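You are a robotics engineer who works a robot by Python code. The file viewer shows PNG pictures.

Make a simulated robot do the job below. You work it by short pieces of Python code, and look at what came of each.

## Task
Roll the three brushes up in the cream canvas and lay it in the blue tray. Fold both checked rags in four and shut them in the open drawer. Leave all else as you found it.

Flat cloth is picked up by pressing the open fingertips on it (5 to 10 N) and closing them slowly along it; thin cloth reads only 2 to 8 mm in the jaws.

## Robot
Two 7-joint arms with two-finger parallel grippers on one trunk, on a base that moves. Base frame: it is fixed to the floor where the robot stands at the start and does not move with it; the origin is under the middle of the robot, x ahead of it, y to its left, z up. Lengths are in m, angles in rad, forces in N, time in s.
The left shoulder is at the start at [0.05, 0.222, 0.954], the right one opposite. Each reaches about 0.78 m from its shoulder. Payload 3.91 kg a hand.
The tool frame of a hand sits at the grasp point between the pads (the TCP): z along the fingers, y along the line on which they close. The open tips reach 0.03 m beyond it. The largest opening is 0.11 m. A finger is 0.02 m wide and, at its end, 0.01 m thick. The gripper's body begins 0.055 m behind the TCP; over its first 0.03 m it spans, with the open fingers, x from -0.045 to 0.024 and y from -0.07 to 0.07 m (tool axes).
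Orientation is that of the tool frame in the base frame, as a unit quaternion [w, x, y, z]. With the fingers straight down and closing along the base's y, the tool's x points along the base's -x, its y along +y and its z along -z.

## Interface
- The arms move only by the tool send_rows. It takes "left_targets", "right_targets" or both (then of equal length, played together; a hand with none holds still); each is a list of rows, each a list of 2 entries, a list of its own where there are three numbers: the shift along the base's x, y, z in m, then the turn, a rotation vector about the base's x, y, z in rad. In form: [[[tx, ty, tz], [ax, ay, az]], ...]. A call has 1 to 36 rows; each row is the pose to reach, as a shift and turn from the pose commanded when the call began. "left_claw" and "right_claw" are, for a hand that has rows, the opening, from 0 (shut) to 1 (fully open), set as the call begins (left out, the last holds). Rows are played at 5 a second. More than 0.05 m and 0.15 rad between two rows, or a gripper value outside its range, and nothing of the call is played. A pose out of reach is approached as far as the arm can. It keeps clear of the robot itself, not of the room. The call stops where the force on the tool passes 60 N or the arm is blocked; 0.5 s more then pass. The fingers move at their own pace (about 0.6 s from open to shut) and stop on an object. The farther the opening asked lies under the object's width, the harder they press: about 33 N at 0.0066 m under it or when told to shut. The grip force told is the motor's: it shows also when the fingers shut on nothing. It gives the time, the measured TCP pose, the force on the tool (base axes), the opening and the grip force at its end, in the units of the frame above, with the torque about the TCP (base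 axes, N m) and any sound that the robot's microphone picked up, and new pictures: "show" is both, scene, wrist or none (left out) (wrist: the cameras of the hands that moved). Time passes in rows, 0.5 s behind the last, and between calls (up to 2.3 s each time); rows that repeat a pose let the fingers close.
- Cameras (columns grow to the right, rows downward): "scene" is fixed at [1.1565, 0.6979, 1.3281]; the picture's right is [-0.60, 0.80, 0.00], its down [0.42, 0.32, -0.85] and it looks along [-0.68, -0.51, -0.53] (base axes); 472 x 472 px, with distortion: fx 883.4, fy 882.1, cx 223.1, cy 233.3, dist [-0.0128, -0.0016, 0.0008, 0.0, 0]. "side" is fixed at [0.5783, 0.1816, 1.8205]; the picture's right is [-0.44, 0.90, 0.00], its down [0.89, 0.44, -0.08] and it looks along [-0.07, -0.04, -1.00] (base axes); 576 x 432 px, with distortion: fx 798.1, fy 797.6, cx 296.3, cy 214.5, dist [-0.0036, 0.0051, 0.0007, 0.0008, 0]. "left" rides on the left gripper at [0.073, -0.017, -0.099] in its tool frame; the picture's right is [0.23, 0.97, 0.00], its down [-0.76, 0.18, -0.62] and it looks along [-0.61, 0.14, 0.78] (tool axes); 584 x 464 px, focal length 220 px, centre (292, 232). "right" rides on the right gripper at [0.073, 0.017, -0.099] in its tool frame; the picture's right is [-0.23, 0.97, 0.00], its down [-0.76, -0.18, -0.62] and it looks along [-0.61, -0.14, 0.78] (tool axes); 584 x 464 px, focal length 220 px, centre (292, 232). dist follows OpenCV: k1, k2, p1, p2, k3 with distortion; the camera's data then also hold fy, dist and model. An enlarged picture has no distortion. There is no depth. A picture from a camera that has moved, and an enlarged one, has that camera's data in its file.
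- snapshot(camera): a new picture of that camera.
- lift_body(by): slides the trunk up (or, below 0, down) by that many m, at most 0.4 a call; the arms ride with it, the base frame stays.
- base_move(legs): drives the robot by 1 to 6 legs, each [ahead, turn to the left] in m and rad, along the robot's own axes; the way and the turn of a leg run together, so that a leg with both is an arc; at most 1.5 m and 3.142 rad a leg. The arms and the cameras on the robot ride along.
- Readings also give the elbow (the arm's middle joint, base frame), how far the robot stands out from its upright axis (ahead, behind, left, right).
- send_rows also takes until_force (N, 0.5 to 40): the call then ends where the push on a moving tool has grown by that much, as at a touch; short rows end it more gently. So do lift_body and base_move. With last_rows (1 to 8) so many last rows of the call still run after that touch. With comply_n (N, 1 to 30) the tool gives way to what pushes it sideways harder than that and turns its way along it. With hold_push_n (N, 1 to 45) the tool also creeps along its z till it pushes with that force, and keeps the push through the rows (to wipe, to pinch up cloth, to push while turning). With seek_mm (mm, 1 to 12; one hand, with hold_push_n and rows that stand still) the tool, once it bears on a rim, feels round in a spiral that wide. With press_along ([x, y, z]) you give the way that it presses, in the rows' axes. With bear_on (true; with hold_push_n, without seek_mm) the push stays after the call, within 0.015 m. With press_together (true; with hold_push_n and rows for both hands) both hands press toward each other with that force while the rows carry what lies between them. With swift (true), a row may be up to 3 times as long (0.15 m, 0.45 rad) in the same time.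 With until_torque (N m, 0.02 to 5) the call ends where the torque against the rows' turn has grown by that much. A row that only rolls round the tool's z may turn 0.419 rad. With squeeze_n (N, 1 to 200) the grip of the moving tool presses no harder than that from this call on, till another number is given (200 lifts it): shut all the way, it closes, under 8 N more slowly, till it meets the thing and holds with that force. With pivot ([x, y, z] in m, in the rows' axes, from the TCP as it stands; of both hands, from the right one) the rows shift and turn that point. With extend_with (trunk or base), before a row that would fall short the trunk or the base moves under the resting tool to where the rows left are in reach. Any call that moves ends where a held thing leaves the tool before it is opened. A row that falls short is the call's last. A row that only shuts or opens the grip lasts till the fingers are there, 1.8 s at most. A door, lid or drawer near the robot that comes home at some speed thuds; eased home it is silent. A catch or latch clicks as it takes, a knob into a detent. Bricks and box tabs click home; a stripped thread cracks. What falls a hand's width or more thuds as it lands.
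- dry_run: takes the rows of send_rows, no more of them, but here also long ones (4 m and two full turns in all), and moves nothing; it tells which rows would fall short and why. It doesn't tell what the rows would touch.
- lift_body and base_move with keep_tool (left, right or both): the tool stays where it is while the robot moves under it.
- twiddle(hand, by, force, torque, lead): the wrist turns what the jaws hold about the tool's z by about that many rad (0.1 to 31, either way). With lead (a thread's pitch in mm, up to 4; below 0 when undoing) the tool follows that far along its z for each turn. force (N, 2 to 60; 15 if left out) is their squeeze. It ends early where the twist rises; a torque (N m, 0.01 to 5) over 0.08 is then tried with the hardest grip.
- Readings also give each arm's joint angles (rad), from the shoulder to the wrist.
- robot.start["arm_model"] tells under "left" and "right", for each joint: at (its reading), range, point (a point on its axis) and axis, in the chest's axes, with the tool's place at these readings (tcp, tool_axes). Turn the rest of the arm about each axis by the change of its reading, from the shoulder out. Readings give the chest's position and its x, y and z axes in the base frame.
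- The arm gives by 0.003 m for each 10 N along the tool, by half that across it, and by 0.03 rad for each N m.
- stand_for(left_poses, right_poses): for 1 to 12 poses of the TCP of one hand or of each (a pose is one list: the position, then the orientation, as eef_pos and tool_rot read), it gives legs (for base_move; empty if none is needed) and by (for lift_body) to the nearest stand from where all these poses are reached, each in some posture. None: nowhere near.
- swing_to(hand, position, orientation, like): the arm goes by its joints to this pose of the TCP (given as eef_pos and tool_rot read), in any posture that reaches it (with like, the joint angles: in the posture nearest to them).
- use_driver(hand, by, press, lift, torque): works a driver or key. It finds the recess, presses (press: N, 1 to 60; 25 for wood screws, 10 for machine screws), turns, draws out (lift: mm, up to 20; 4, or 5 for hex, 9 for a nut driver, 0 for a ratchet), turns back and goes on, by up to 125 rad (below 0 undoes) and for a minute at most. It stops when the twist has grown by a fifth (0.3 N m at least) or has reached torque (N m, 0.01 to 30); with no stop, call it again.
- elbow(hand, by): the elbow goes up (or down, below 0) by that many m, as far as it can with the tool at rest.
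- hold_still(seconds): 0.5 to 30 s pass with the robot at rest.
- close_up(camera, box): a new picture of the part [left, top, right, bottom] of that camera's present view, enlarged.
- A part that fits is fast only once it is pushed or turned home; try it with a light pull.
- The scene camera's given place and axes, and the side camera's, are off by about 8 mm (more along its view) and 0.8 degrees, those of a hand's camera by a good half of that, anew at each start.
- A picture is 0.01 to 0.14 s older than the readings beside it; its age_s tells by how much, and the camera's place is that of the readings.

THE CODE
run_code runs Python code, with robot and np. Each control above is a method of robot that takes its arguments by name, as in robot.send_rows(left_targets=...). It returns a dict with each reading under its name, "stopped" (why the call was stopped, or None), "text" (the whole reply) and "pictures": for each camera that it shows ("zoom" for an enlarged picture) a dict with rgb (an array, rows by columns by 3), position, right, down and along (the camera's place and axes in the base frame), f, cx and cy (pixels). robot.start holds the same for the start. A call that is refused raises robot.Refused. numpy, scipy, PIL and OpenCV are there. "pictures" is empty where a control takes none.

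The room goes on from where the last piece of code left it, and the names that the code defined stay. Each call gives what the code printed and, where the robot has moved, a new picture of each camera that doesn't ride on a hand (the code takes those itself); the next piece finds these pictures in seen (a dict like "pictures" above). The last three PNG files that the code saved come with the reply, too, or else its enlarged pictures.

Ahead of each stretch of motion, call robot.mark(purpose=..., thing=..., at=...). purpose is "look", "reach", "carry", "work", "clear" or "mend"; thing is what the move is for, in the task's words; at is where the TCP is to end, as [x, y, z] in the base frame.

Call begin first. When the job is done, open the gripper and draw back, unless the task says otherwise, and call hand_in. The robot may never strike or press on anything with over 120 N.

Request:
begin()

```text
The code runs in /workdir/runs/start0.
t: 0.0
left_eef_pos: [0.3868, 0.2584, 0.8669]
left_tool_rot: [0.0, 0.001, 1.0, 0.001]
left_force: [0.0, 0.0, 0.0]
left_wrist_torque: [0.0, 0.0, 0.0]
left_opening: 0.11
left_grasp_force: 0.2
left_joint angles: [-0.583, 2.26, 0.695, 1.984, 2.086, -1.347, 0.775]
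left_elbow: [0.172, 0.444, 1.111]
right_eef_pos: [0.4016, -0.0345, 0.89]
right_tool_rot: [-0.001, -0.001, 1.0, -0.001]
right_force: [0.0, 0.0, 0.0]
right_wrist_torque: [0.0, 0.0, 0.0]
right_opening: 0.11
right_grasp_force: 0.1
right_joint angles: [1.881, 0.361, -1.529, 1.691, -1.262, 1.684, -1.791]
right_elbow: [0.322, -0.309, 1.042]
trunk travel left (down, up): [-0.196, 0.287]
robot x, y, heading: [0.0027, 0.0006, 0.003]
stands out: [0.45, 0.29, 0.52, 0.36]
chest position: [0.0, 0.0, 0.9536]
chest axes: [[1.0, 0.0, 0.0], [0.0, 1.0, 0.0], [0.0, 0.0, 1.0]]
at 0 s; pictures: scene, side
```

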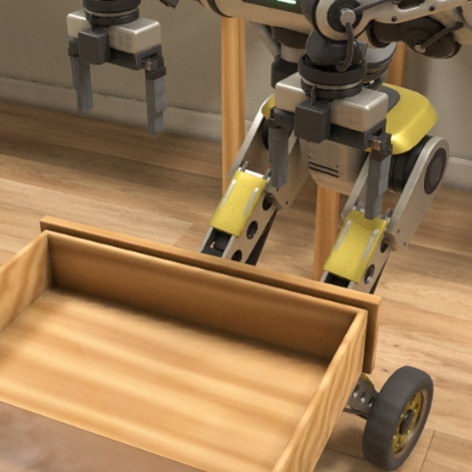

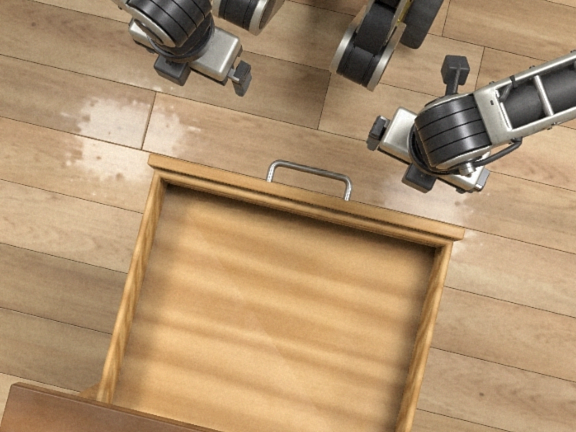

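```python
from PIL import Image
import cv2, json
print(robot.start.keys())
print({k:v for k,v in robot.start.items() if k not in ('pictures','text')})
def save(p,name,scale=1):
    im=Image.fromarray(p['rgb'])
    if scale!=1: im=im.resize((int(im.width*scale),int(im.height*scale)),Image.LANCZOS)
    im.save(name)
P={}
for c in ['left','right']:
    r=robot.snapshot(camera=c)
    p=r['pictures'][c]; P[c]=p
    print({k:v for k,v in p.items() if k!='rgb'})
    save(p,c+'.png',2)
```

```text
dict_keys(['stopped', 'text', 't', 'left_eef_pos', 'left_tool_rot', 'left_force', 'left_wrist_torque', 'left_opening', 'left_grasp_force', 'left_joint angles', 'left_elbow', 'right_eef_pos', 'right_tool_rot', 'right_force', 'right_wrist_torque', 'right_opening', 'right_grasp_force', 'right_joint angles', 'right_elbow', 'trunk travel left (down, up)', 'robot x, y, heading', 'stands out', 'chest position', 'chest axes', 'pictures', 'arm_model'])
{'stopped': None, 't': 0.0, 'left_eef_pos': [0.3868, 0.2584, 0.8669], 'left_tool_rot': [0.0, 0.001, 1.0, 0.001], 'left_force': [0.0, 0.0, 0.0], 'left_wrist_torque': [0.0, 0.0, 0.0], 'left_opening': 0.11, 'left_grasp_force': 0.2, 'left_joint angles': [-0.583, 2.26, 0.695, 1.984, 2.086, -1.347, 0.775], 'left_elbow': [0.172, 0.444, 1.111], 'right_eef_pos': [0.4016, -0.0345, 0.89], 'right_tool_rot': [-0.001, -0.001, 1.0, -0.001], 'right_force': [0.0, 0.0, 0.0], 'right_wrist_torque': [0.0, 0.0, 0.0], 'right_opening': 0.11, 'right_grasp_force': 0.1, 'right_joint angles': [1.881, 0.361, -1.529, 1.691, -1.262, 1.684, -1.791], 'right_elbow': [0.322, -0.309, 1.042], 'trunk travel left (down, up)': [-0.196, 0.287], 'robot x, y, heading': [0.0027, 0.0006, 0.003], 'stands out': [0.45, 0.29, 0.52, 0.36], 'chest position': [0.0, 0.0, 0.9536], 'chest axes': [[1.0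, 0.0, 0.0], [0.0, 1.0, 0.0], [0.0, 0.0, 1.0]], 'arm_model': {'left': {'at': [-0.58329, 2.25985, 0.69516, 1.98374, 2.08584, -1.34739, 0.7751], 'range': [[-1.15192, 2.96706], [-0.40143, 2.56563], [-2.56563, 2.56563], [0.03491, 2.51327], [-2.86234, 2.86234], [-2.00713, 2.00713], [-3.00197, 3.00197]], 'point': [[0.05, 0.1578, 0.0], [0.05, 0.2222, 0.0], [0.0813, 0.2912, 0.0474], [0.1725, 0.4438, 0.1577], [0.2504, 0.3917, 0.1469], [0.3866, 0.258, 0.1033], [0.3867, 0.2581, 0.0483]], 'axis': [[0.0, -1.0, 0.0], [0.8347, 0.0, -0.5507], [-0.3502, -0.7718, -0.5307], [0.2082, 0.4883, -0.8475], [-0.6959, 0.6828, 0.2224], [-0.7007, -0.7135, -0.0019], [-0.0008, -0.0019, 1.0]], 'slides': [False, False, False, False, False, False, False], 'tcp': [0.3868, 0.2584, -0.0867], 'tool_axes': [[-1.0, 0.0011, -0.0008], [0.0011, 1.0, 0.0019], [0.0008, 0.0019, -1.0]]}, 'right': {'at': [1.88112, 0.36181, -1.52908, 1.69105, -1.26187, 1.68494, -1.79071], 'range': [[-1.15192, 2.96706], [-0.40143, 2.56563], [-2.56563, 2.56563], [0.03491, 2.51327], [-2.86234, 2.86234], [-2.00713, 2.00713], [-3.00197, 3.00197]], 'point': [[0.05, -0.1578, 0.0], [0.05, -0.2222, 0.0], [0.1295, -0.2538, 0.0255], [0.3215, -0.3089, 0.088], [0.3598, -0.2242, 0.1043], [0.4018, -0.0342, 0.1264], [0.4018, -0.0343, 0.0714]], 'axis': [[0.0, -1.0, 0.0], [0.3054, 0.0, -0.9522], [0.8906, -0.3539, 0.2856], [-0.3192, -0.039, 0.9469], [0.2148, 0.9702, 0.1124], [-0.9764, 0.216, 0.0008], [-0.0011, -0.0012, -1.0]], 'slides': [False, False, False, False, False, False, False], 'tcp': [0.4016, -0.0345, -0.0636], 'tool_axes': [[-1.0, -0.0021, 0.0011], [-0.0021, 1.0, -0.0012], [-0.0011, -0.0012, -1.0]]}}}
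{'position': array([0.3132, 0.2417, 0.9648]), 'right': array([-0.2268,  0.9739,  0.0014]), 'down': array([0.7611, 0.1763, 0.6241]), 'along': array([ 0.6077,  0.1426, -0.7813]), 'f': 219.6, 'cx': 292.0, 'cy': 232.0, 'age_s': 0.024}
{'position': array([ 0.3288, -0.017 ,  0.9882]), 'right': array([ 0.2242,  0.9745, -0.0019]), 'down': array([ 0.7628, -0.1744,  0.6227]), 'along': array([ 0.6065, -0.1411, -0.7825]), 'f': 219.6, 'cx': 292.0, 'cy': 232.0, 'age_s': 0.04}
at 0 s; pictures: left.png, right.png
```

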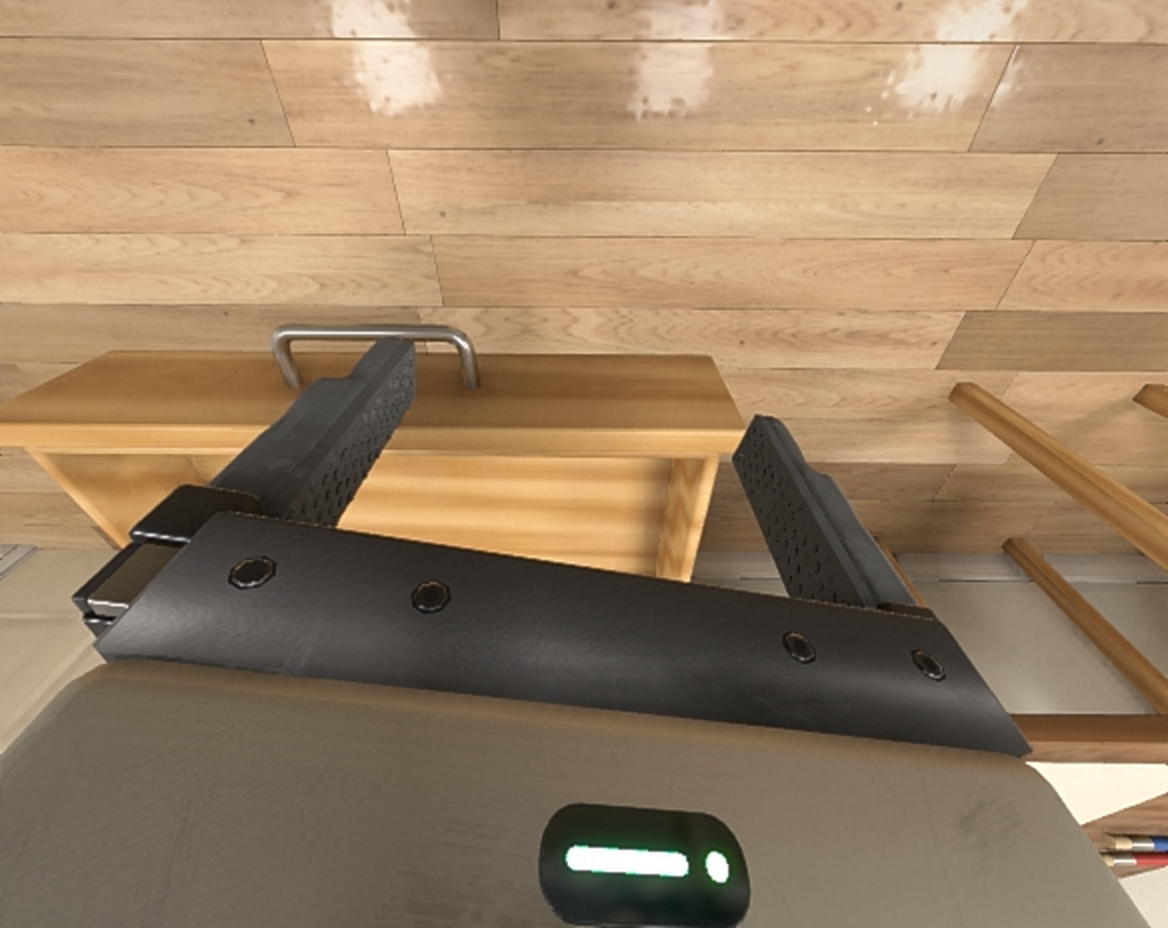

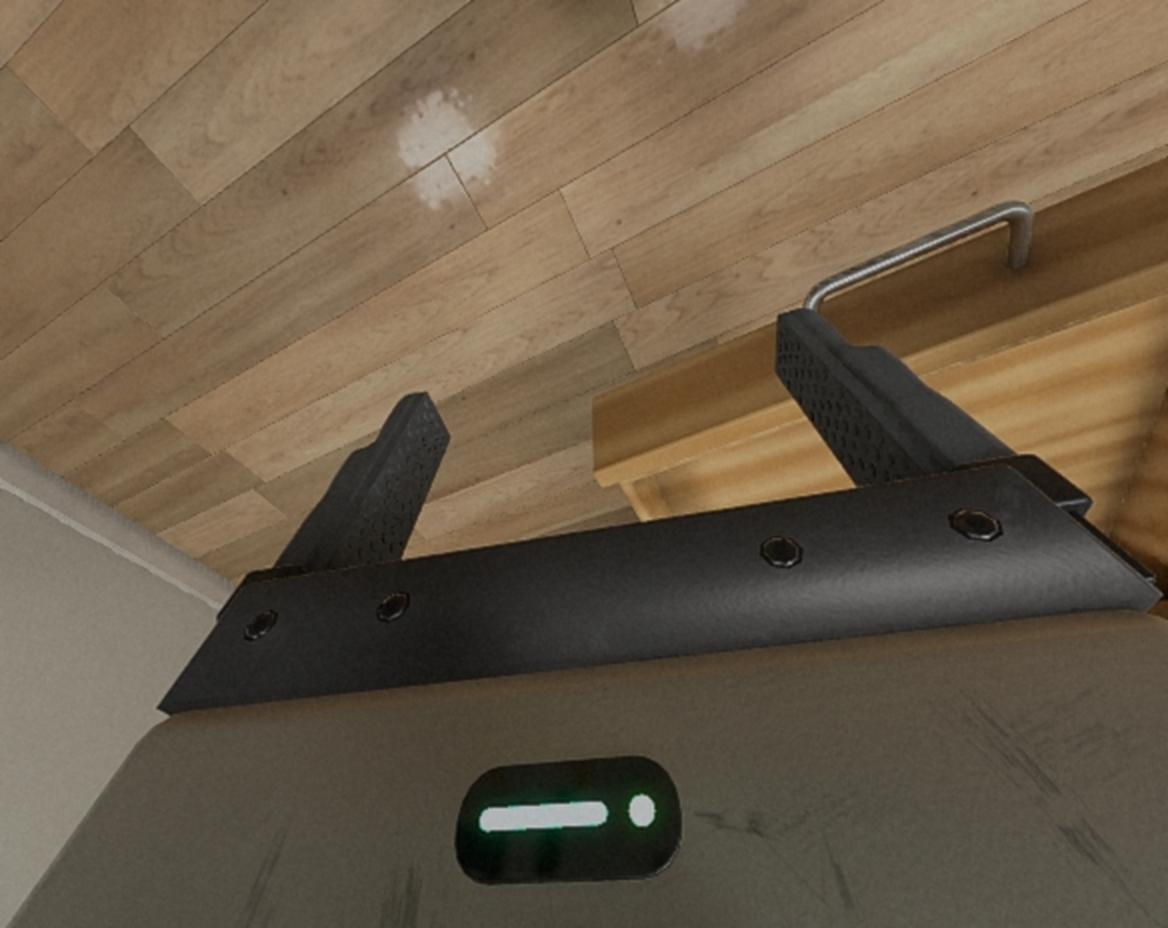

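```python
from scipy.spatial.transform import Rotation as Rot, Slerp
def ray(p,u,v):
    x=(u-p['cx'])/p['f']; y=(v-p['cy'])/p.get('fy',p['f'])
    d=np.array(p['along'])+x*np.array(p['right'])+y*np.array(p['down'])
    return d/np.linalg.norm(d)
def hit(p,u,v,z):
    d=ray(p,u,v); o=np.array(p['position']); return o+d*(z-o[2])/d[2]
def proj(p,X):
    d=np.array(X,float)-np.array(p['position'])
    z=d@np.array(p['along'])
    return np.stack([p['cx']+p['f']*(d@np.array(p['right']))/z,p['cy']+p.get('fy',p['f'])*(d@np.array(p['down']))/z],-1)
def tri(obs):
    A=np.zeros((3,3));b=np.zeros(3)
    for p,u,v in obs:
        d=ray(p,u,v);M=np.eye(3)-np.outer(d,d);A+=M;b+=M@np.array(p['position'])
    X=np.linalg.solve(A,b)
    return X,[np.round(proj(p,X)-[u,v],1) for p,u,v in obs]
np.set_printoptions(precision=4,suppress=True,linewidth=150)
S=robot.start['pictures']
for c in S: print(c,{k:v for k,v in S[c].items() if k!='rgb'})
save(S['scene'],'scene.png',2); save(S['side'],'side.png',2)
z=robot.close_up(camera='left',box=[424,160,584,464])['pictures']['zoom']; save(z,'z.png'); print(z['rgb'].shape,{k:v for k,v in z.items() if k!='rgb'})
```

```text
scene {'position': array([1.1565, 0.6979, 1.3281]), 'right': array([-0.6034,  0.7974,  0.    ]), 'down': array([ 0.4186,  0.3168, -0.8511]), 'along': array([-0.6787, -0.5136, -0.525 ]), 'f': 883.4, 'cx': 223.1, 'cy': 233.3, 'fy': 882.1, 'dist': array([-0.0128, -0.0016,  0.0008,  0.    ,  0.    ]), 'model': 'radial', 'age_s': 0.037}
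right {'position': array([ 0.3288, -0.017 ,  0.9882]), 'right': array([ 0.2242,  0.9745, -0.0019]), 'down': array([ 0.7628, -0.1744,  0.6227]), 'along': array([ 0.6065, -0.1411, -0.7825]), 'f': 219.6, 'cx': 292.0, 'cy': 232.0, 'age_s': 0.04}
left {'position': array([0.3132, 0.2417, 0.9648]), 'right': array([-0.2268,  0.9739,  0.0014]), 'down': array([0.7611, 0.1763, 0.6241]), 'along': array([ 0.6077,  0.1426, -0.7813]), 'f': 219.6, 'cx': 292.0, 'cy': 232.0, 'age_s': 0.024}
side {'position': array([0.5783, 0.1816, 1.8205]), 'right': array([-0.4407,  0.8977,  0.    ]), 'down': array([ 0.8948,  0.4393, -0.0795]), 'along': array([-0.0714, -0.035 , -0.9968]), 'f': 798.1, 'cx': 296.3, 'cy': 214.5, 'fy': 797.6, 'dist': array([-0.0036,  0.0051,  0.0007,  0.0008,  0.    ]), 'model': 'radial', 'age_s': 0.038}
(464, 584, 3) {'position': array([0.3132, 0.2417, 0.9648]), 'right': array([-0.2268,  0.9739,  0.0014]), 'down': array([0.7611, 0.1763, 0.6241]), 'along': array([ 0.6077,  0.1426, -0.7813]), 'f': 335.1, 'cx': 138.3, 'cy': 109.9, 'age_s': 0.024}
at 0 s; pictures: scene.png, side.png, z.png
```

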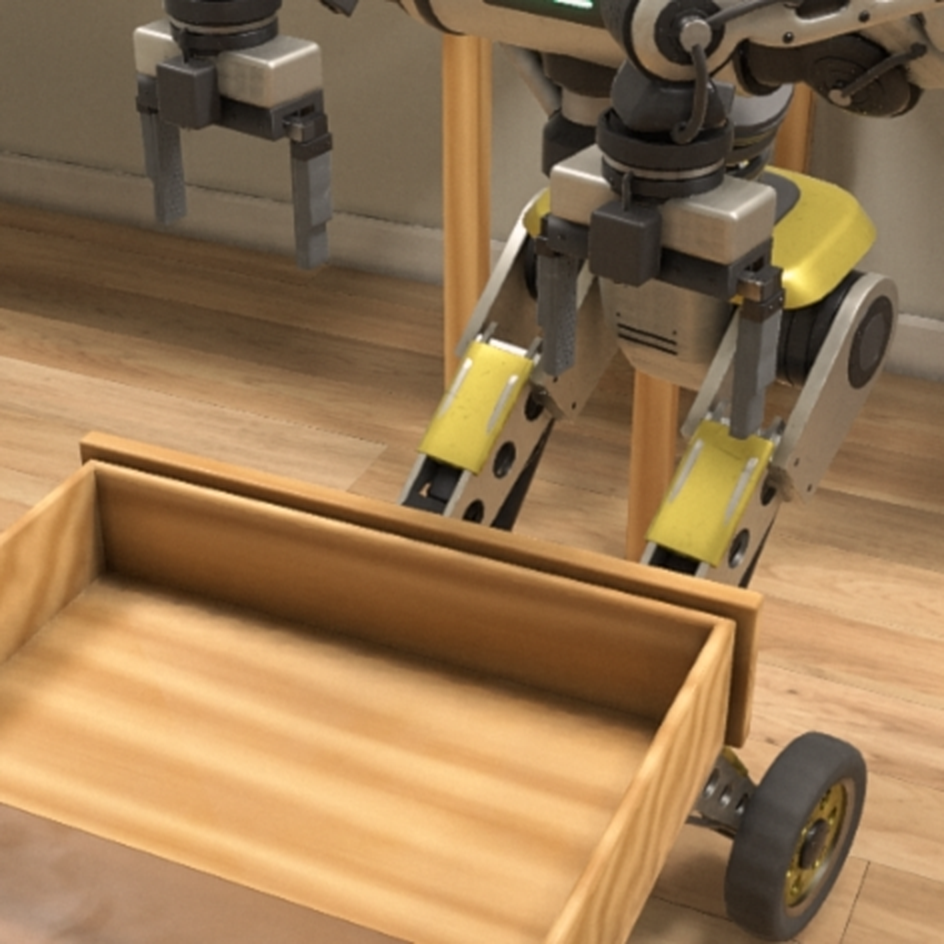

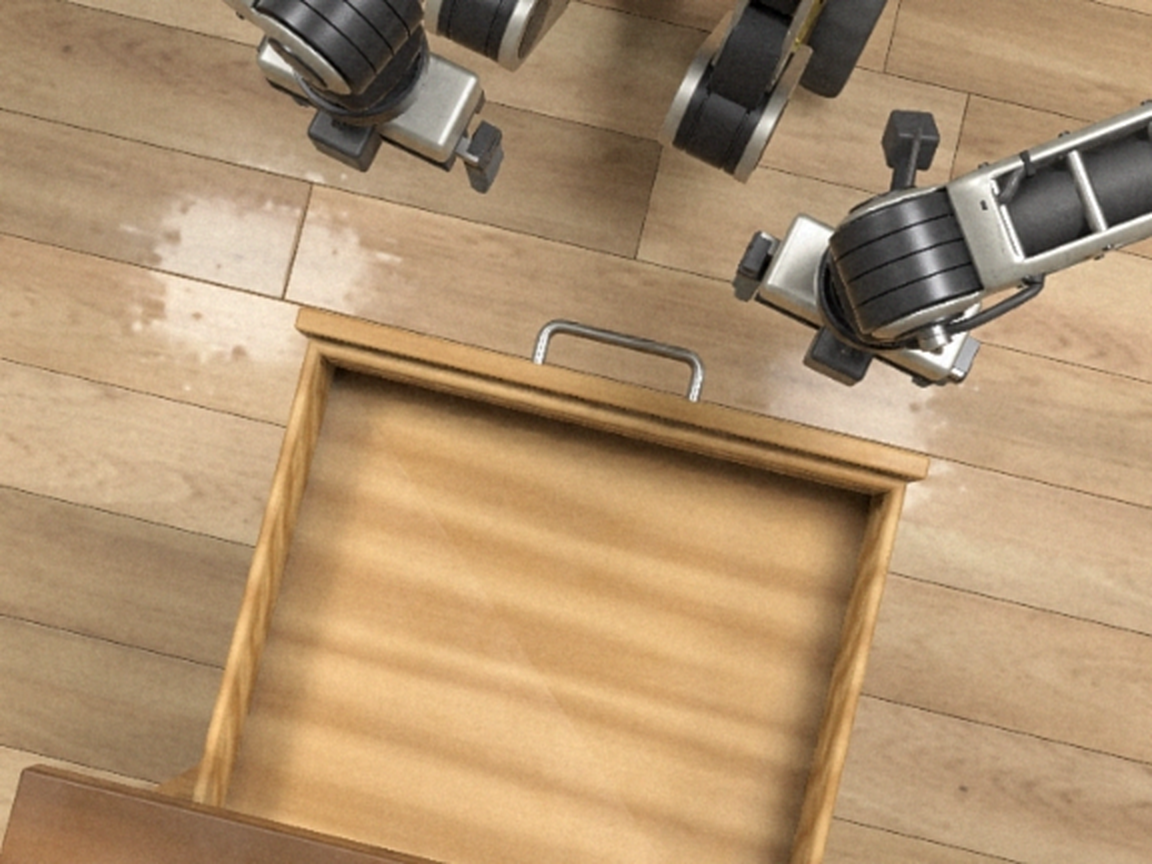

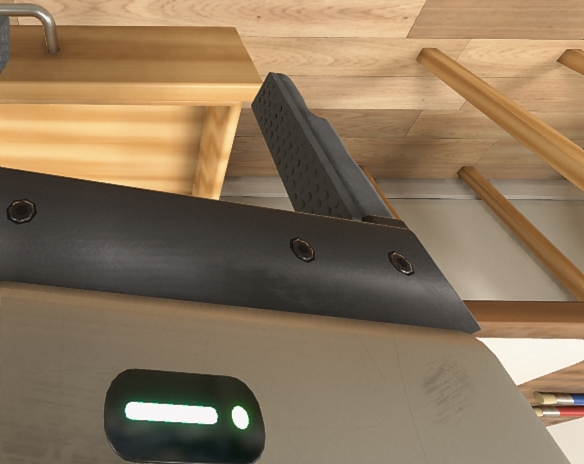

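```python
sc,sd=S['scene'],S['side']
for nm,a,b in [('front top right(-y) outer',(92,431),(300,309)),('front top left outer',(762,593),(929,458)),('box corner -y',(93,461),(312,341)),('box corner +y',(734,620),(905,484)),('floor -y',(103,577),(335,375))]:
    print(nm,tri([(sc,a[0]/2,a[1]/2),(sd,b[0]/2,b[1]/2)]))
L=P['left'];R_=P['right']
print('handle', tri([(sd,548/2,324/2),(L,280/2,333/2),(R_,812/2,298/2)]), tri([(sd,697/2,358/2),(L,464/2,335/2),(R_,1022/2,208/2)]))
for u,v in [(960,390),(1012,543),(1140,395),(930,555),(1168,553),(0,548)]:
    print(hit(L,u/2,v/2,0))
for z in (0.7,0.75,0.8):
    print(z,[hit(L,u/2,v/2,z) for u,v in [(1035,760),(1165,762),(1110,845)]], hit(sd,25/2,768/2,z), hit(sd,440/2,862/2,z))
print(hit(sc,650/2,560/2,0),hit(sc,0,200/2,0),hit(sc,940/2,370/2,0))
print(hit(R_,0,440/2,0),hit(R_,230/2,580/2,0))
```

```text
front top right(-y) outer (array([ 0.5166, -0.0692,  0.7546]), [array([0.7, 0. ]), array([-0.6,  0.2])])
front top left outer (array([0.4193, 0.3563, 0.7558]), [array([-1.9,  0.3]), array([ 1.6, -0.2])])
box corner -y (array([ 0.5318, -0.054 ,  0.7451]), [array([0.4, 0. ]), array([-0.4,  0.1])])
box corner +y (array([0.4408, 0.351 , 0.7476]), [array([-2.3,  0.3]), array([ 1.9, -0.3])])
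floor -y (array([ 0.5431, -0.0449,  0.6657]), [array([0.3, 0. ]), array([-0.2,  0.1])])
handle (array([0.4462, 0.0911, 0.7217]), [array([5.7, 1.6]), array([-4.1, -2.4]), array([-4.3,  3.9])]) (array([0.4214, 0.1934, 0.7261]), [array([5.6, 0.6]), array([-4.3, -2.7]), array([-4.4,  5.4])])
[0.6241 1.2734 0.    ]
[1.0698 1.865  0.    ]
[0.5342 1.7235 0.    ]
[1.1829 1.6445 0.    ]
[ 0.9934  2.4186 -0.    ]
[ 1.8464 -1.3842  0.    ]
0.7 [array([0.9676, 1.1715, 0.7   ]), array([0.9262, 1.3951, 0.7   ]), array([1.4207, 1.8667, 0.7   ])] [ 0.8828 -0.1067  0.7   ] [0.8133 0.1799 0.7   ]
0.75 [array([0.844, 0.996, 0.75 ]), array([0.8104, 1.1773, 0.75  ]), array([1.2116, 1.5599, 0.75  ])] [ 0.8692 -0.0939  0.75  ] [0.8028 0.1799 0.75  ]
0.8 [array([0.7204, 0.8204, 0.8   ]), array([0.6947, 0.9595, 0.8   ]), array([1.0024, 1.253 , 0.8   ])] [ 0.8556 -0.081   0.8   ] [0.7924 0.18   0.8   ]
[-0.5352 -0.2453  0.    ] [-0.8189 -1.8581  0.    ] [-1.2595 -0.1574  0.    ]
[ 0.6526 -1.7498  0.    ] [ 1.3342 -1.576   0.    ]
at 0 s; pictures: none, as the robot has not moved
```

```python
ST=dict(robot.start)
def upd(r):
    for k,v in r.items():
        if k not in('pictures',): ST[k]=v
    return r
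def q2R(q): return Rot.from_quat([q[1],q[2],q[3],q[0]])
def R2q(R):
    q=R.as_quat(); return [q[3],q[0],q[1],q[2]]
def pose(h): return np.array(ST[h+'_eef_pos'],float), q2R(ST[h+'_tool_rot'])
DOWN=q2R([0,0,1,0])
def ori(yaw=0,tilt=0,roll=0):
    # yaw about z (deg); tilt: fingers swing toward the hand's forward; roll: about forward axis
    return Rot.from_euler('z',yaw,degrees=True)*Rot.from_euler('y',-tilt,degrees=True)*Rot.from_euler('x',roll,degrees=True)*DOWN
def rows_from(h,poses):
    p0,R0=pose(h)
    return [[list(map(float,np.array(p)-p0)),list(map(float,(R*R0.inv()).as_rotvec()))] for p,R in poses]
def path(h,wps,step=0.04,astep=0.12,n=None,ease=True,smooth=0):
    p0,R0=pose(h); ps=[p0]+[np.array(w[0],float) for w in wps]; Rs=[R0]
    for w in wps: Rs.append(w[1] if w[1] is not None else Rs[-1])
    c=[0]
    for i in range(len(wps)):
        c.append(c[-1]+max(np.linalg.norm(ps[i+1]-ps[i])/step,(Rs[i+1]*Rs[i].inv()).magnitude()/astep,1e-3))
    c=np.array(c)
    if n is None: n=int(np.ceil(c[-1]))+(1 if ease else 0)
    n=max(n,1)
    t=np.arange(1,n+1)/n
    if ease and n>2:
        w=np.ones(n); w[0]=0.55; w[-1]=0.45; t=np.cumsum(w)/w.sum()
    s=np.clip(t*c[-1],0,c[-1]); sl=Slerp(c,Rot.concatenate(Rs)); ps=np.array(ps)
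    def at(x): return np.array([np.interp(x,c,ps[:,k]) for k in range(3)])
    out=[]
    for x in s:
        w=min(smooth,x,c[-1]-x)
        out.append((np.mean([at(x+d*w) for d in np.linspace(-1,1,7)],0) if w>0 else at(x),sl(x)))
    return out
def brief(r):
    s='t=%.1f stopped=%s'%(r['t'],r['stopped'])
    for h in('left','right'):
        s+='\n %s p=%s F=%s op=%s gf=%s'%(h,r[h+'_eef_pos'],r[h+'_force'],r[h+'_opening'],r[h+'_grasp_force'])
    for k in r:
        if 'sound' in k or 'heard' in k: s+='\n %s %s'%(k,r[k])
    print(s)
def plan(L=None,R=None,**kw):
    pl={}
    if L is not None: pl['left']=path('left',L,**kw)
    if R is not None: pl['right']=path('right',R,**kw)
    if len(pl)==2:
        n=max(len(v) for v in pl.values()); kw=dict(kw); kw['n']=n
        pl={'left':path('left',L,**kw),'right':path('right',R,**kw)}
    return pl
def dry(pl):
    r=robot.dry_run(**{h+'_targets':rows_from(h,v) for h,v in pl.items()}); print('DRY',r['text'][:900]); return r
def play(pl,lc=None,rc=None,quiet=False,**kw):
    a={h+'_targets':rows_from(h,v) for h,v in pl.items()}
    if lc is not None: a['left_claw']=lc
    if rc is not None: a['right_claw']=rc
    r=upd(robot.send_rows(**a,**kw))
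    if not quiet: brief(r)
    return r
def snap(c,name=None,scale=2,flip=True):
    p=robot.snapshot(camera=c)['pictures'][c]
    if name: save(p,name,scale)
    return p
pl=plan(L=[([0.42,0.38,1.17],ori(40,35))],R=[([0.44,0.0,1.17],ori(20,35))])
dry(pl)
```

```text
DRY every row is in reach
at 0 s; pictures: scene, side
```

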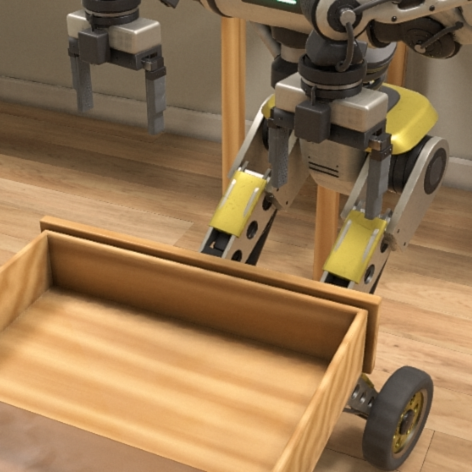

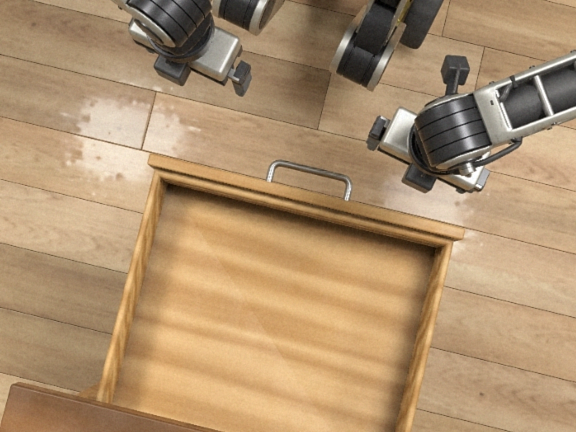

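```python
pl=plan(L=[([0.42,0.38,1.17],ori(52,35))],R=[([0.44,0.0,1.17],ori(28,35))])
robot.mark(purpose="look",thing="canvas, brushes, tray and rags on the work top",at=[0.42,0.38,1.17])
r=play(pl)
L1=snap('left','l.png');R1=snap('right','r.png')
```

```text
t=2.8 stopped=None
 left p=[0.4201, 0.3802, 1.1705] F=[-0.4, -1.2, -0.4] op=0.11 gf=0.2
 right p=[0.4403, 0.0002, 1.1702] F=[-0.9, 0.4, 2.4] op=0.11 gf=0.1
at 3 s; pictures: scene, side, l.png, r.png
```

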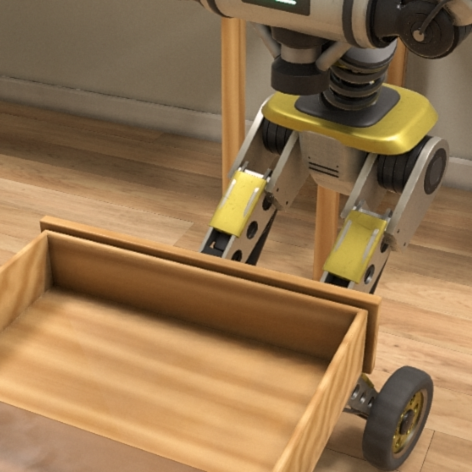

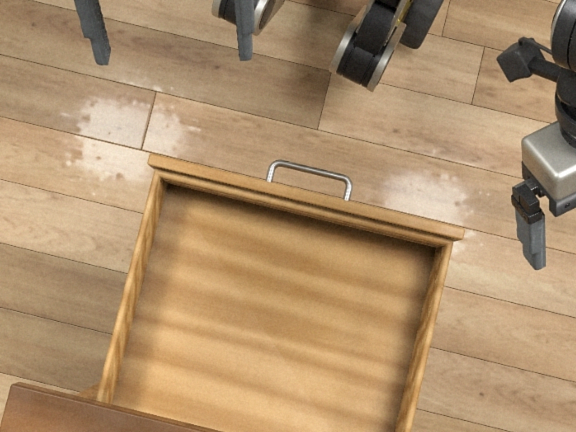

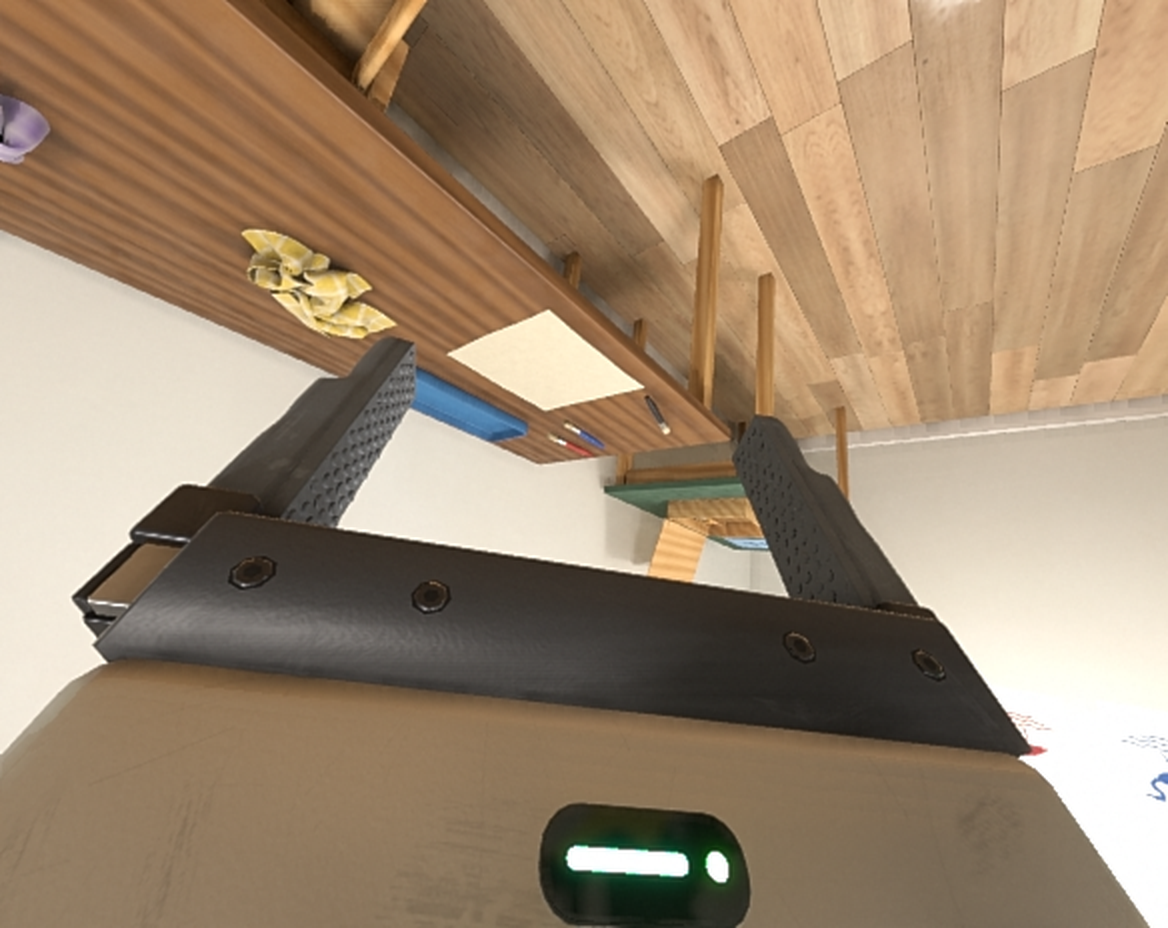

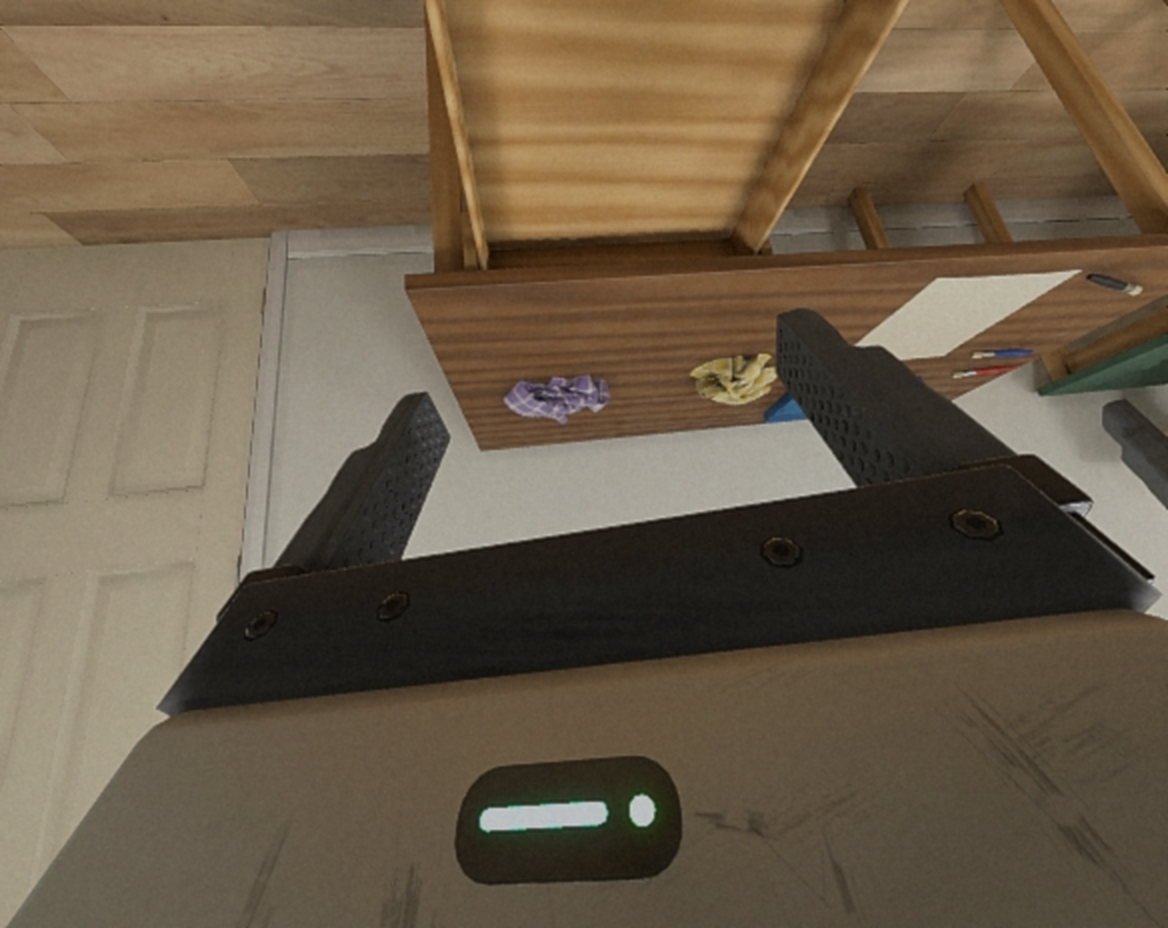

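```python
def zoom(c,box,name=None,scale=2):
    z=robot.close_up(camera=c,box=[int(b) for b in box])['pictures']['zoom']
    if name: save(z,name,scale)
    return z
ZL1=zoom('left',[190,130,370,273],'zl.png'); ZR1=zoom('right',[410,100,584,238],'zr.png'); ZR2=zoom('right',[235,120,425,270],'zr2.png')
for nm,a,b in [('canvas near -y',(549,310),(937,279)),('canvas near +y',(645,387),(1081,270)),('canvas far +y',(546,410),(944,356)),('blue tip',(565,424),(972,355)),('red tip',(549,437),(953,375)),('black tip',(667,432),(1141,291)),('black end',(646,397),(1088,277))]:
    print(nm,tri([(L1,a[0]/2,a[1]/2),(R1,b[0]/2,b[1]/2)]))
```

```text
canvas near -y (array([0.713 , 0.7396, 0.7932]), [array([ 1.6, -1.4]), array([-1.2,  2.1])])
canvas near +y (array([0.6603, 1.0279, 0.7818]), [array([ 1.4, -0.8]), array([-1.7,  1.9])])
canvas far +y (array([0.9069, 1.0464, 0.8007]), [array([ 1. , -1.2]), array([-0.6,  1.7])])
blue tip (array([0.8957, 1.12  , 0.8033]), [array([ 1.2, -1.5]), array([-0.7,  2.1])])
red tip (array([0.9732, 1.174 , 0.8101]), [array([ 1.2, -1.7]), array([-0.5,  2.2])])
black tip (array([0.6662, 1.2126, 0.8026]), [array([ 1.6, -1. ]), array([-2.2,  2.4])])
black end (array([0.6664, 1.0559, 0.789 ]), [array([ 1.5, -1. ]), array([-1.8,  2.2])])
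at 3 s; pictures: zl.png, zr.png, zr2.png
```

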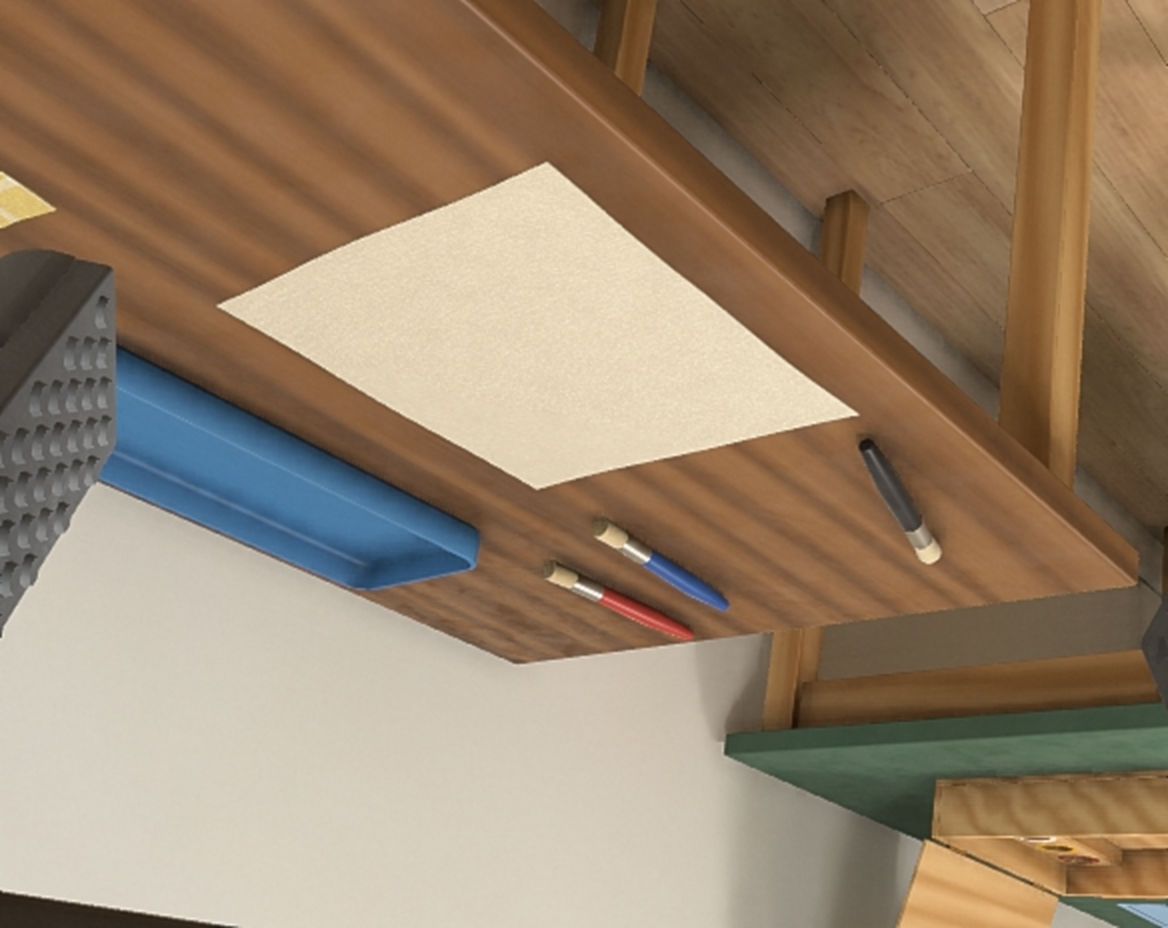

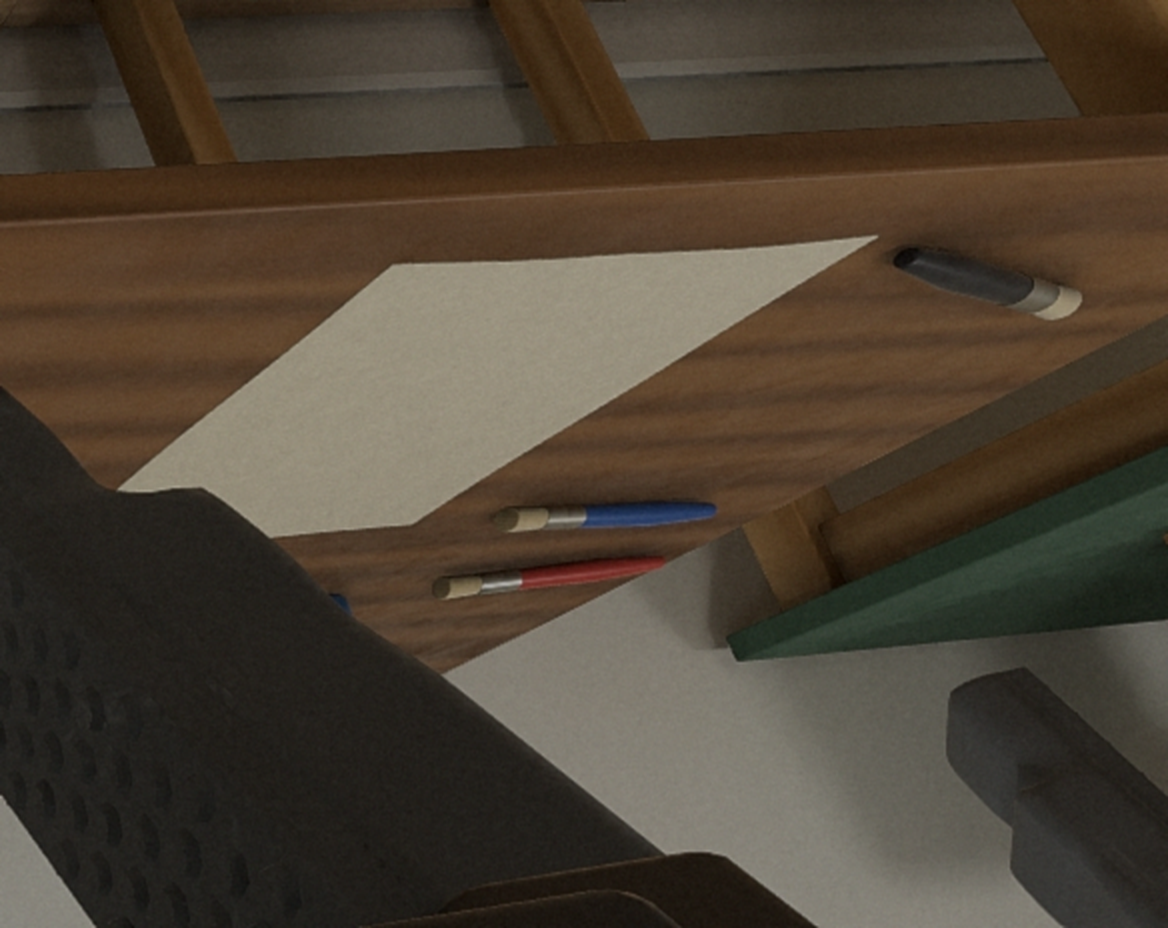

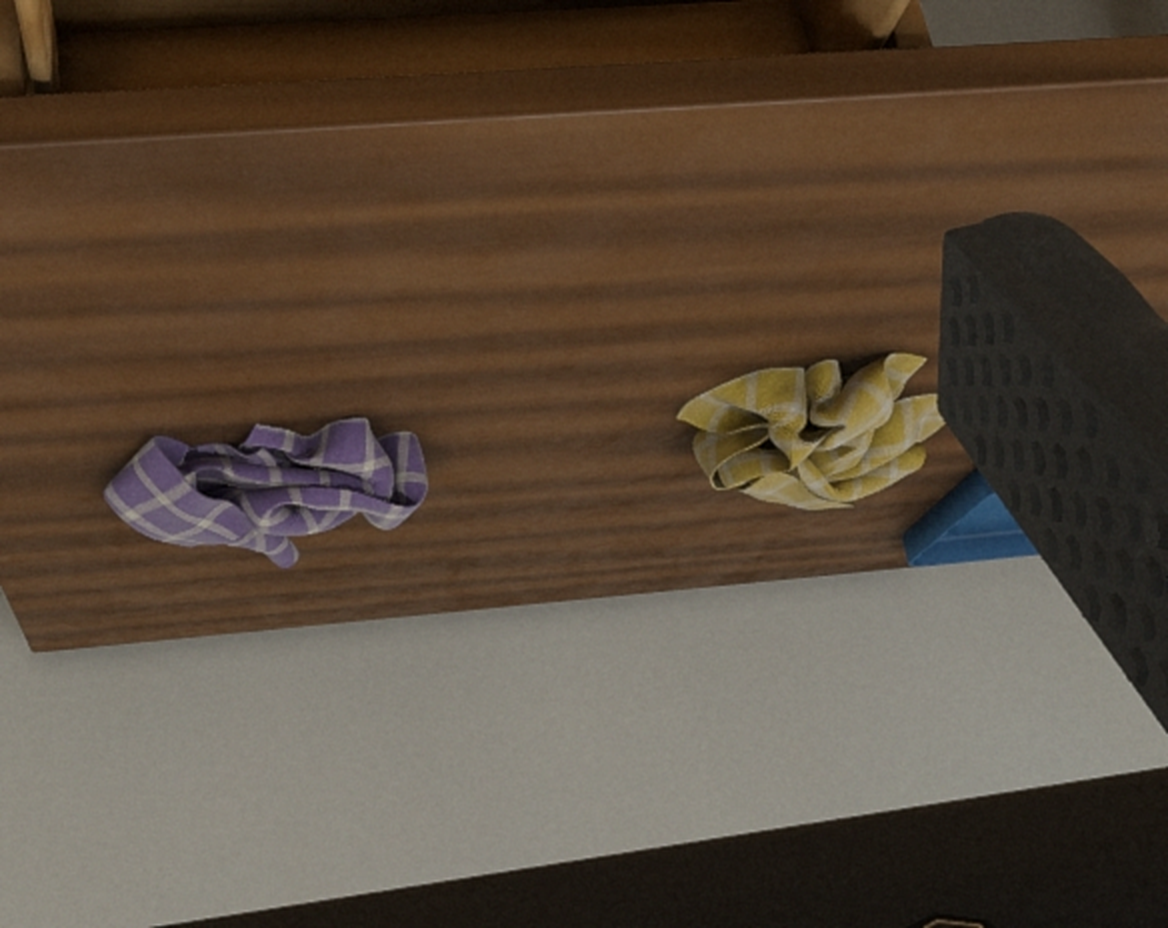

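```python
TH=np.radians(12.9)
def W(x,y,z=0): return np.array([x*np.cos(TH)-y*np.sin(TH),x*np.sin(TH)+y*np.cos(TH),z])
def toW(p): return np.array([p[0]*np.cos(TH)+p[1]*np.sin(TH),-p[0]*np.sin(TH)+p[1]*np.cos(TH),p[2]])
def ortho(p,xr,yr,z,res=0.001,grid=0.05,name=None,gain=1.0):
    # picture: up = +x (W), left = +y (W)
    xs=np.arange(xr[1],xr[0],-res); ys=np.arange(yr[1],yr[0],-res)
    X,Y=np.meshgrid(xs,ys,indexing='ij')
    Pw=np.stack([X*np.cos(TH)-Y*np.sin(TH),X*np.sin(TH)+Y*np.cos(TH),np.full_like(X,z)],-1)
    uv=proj(p,Pw).astype(np.float32)-0.5
    uv[((Pw-p['position'])@p['along'])<=0]=-10
    im=cv2.remap(p['rgb'],uv[...,0].copy(),uv[...,1].copy(),cv2.INTER_CUBIC)
    im=np.clip(im*gain,0,255).astype(np.uint8)
    if grid:
        ov=im.copy()
        for gx in np.arange(np.ceil(xr[0]/grid)*grid,xr[1],grid):
            r=int(round((xr[1]-gx)/res)); cv2.line(ov,(0,r),(im.shape[1],r),(0,255,255),1)
        for gy in np.arange(np.ceil(yr[0]/grid)*grid,yr[1],grid):
            c=int(round((yr[1]-gy)/res)); cv2.line(ov,(c,0),(c,im.shape[0]),(0,255,255),1)
        im=cv2.addWeighted(im,0.72,ov,0.28,0)
        for gx in np.arange(np.ceil(xr[0]/grid)*grid,xr[1],grid):
            r=int(round((xr[1]-gx)/res)); cv2.putText(im,'%.2f'%gx,(2,r-2),0,0.42,(255,255,255),1)
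        for gy in np.arange(np.ceil(yr[0]/grid)*grid,yr[1],grid):
            c=int(round((yr[1]-gy)/res)); cv2.putText(im,'%.2f'%gy,(c+2,12),0,0.42,(255,255,255),1)
    if name: Image.fromarray(im).save(name)
    return im
a=ortho(L1,(0.7,1.6),(-0.4,1.3),0.80,0.0013,0.1,'ol.png'); b=ortho(R1,(0.7,1.6),(-0.4,1.3),0.80,0.0013,0.1,'or.png',1.4)
c=ortho(ZL1,(0.75,1.5),(0.4,1.25),0.80,0.0008,0.05,'oz.png')
print(toW(hit(sd,25/2,768/2,.8)), toW(hit(sd,440/2,862/2,.8)))
```

```text
[ 0.8159 -0.27    0.8   ] [ 0.8126 -0.0014  0.8   ]
at 3 s; pictures: ol.png, or.png, oz.png
```

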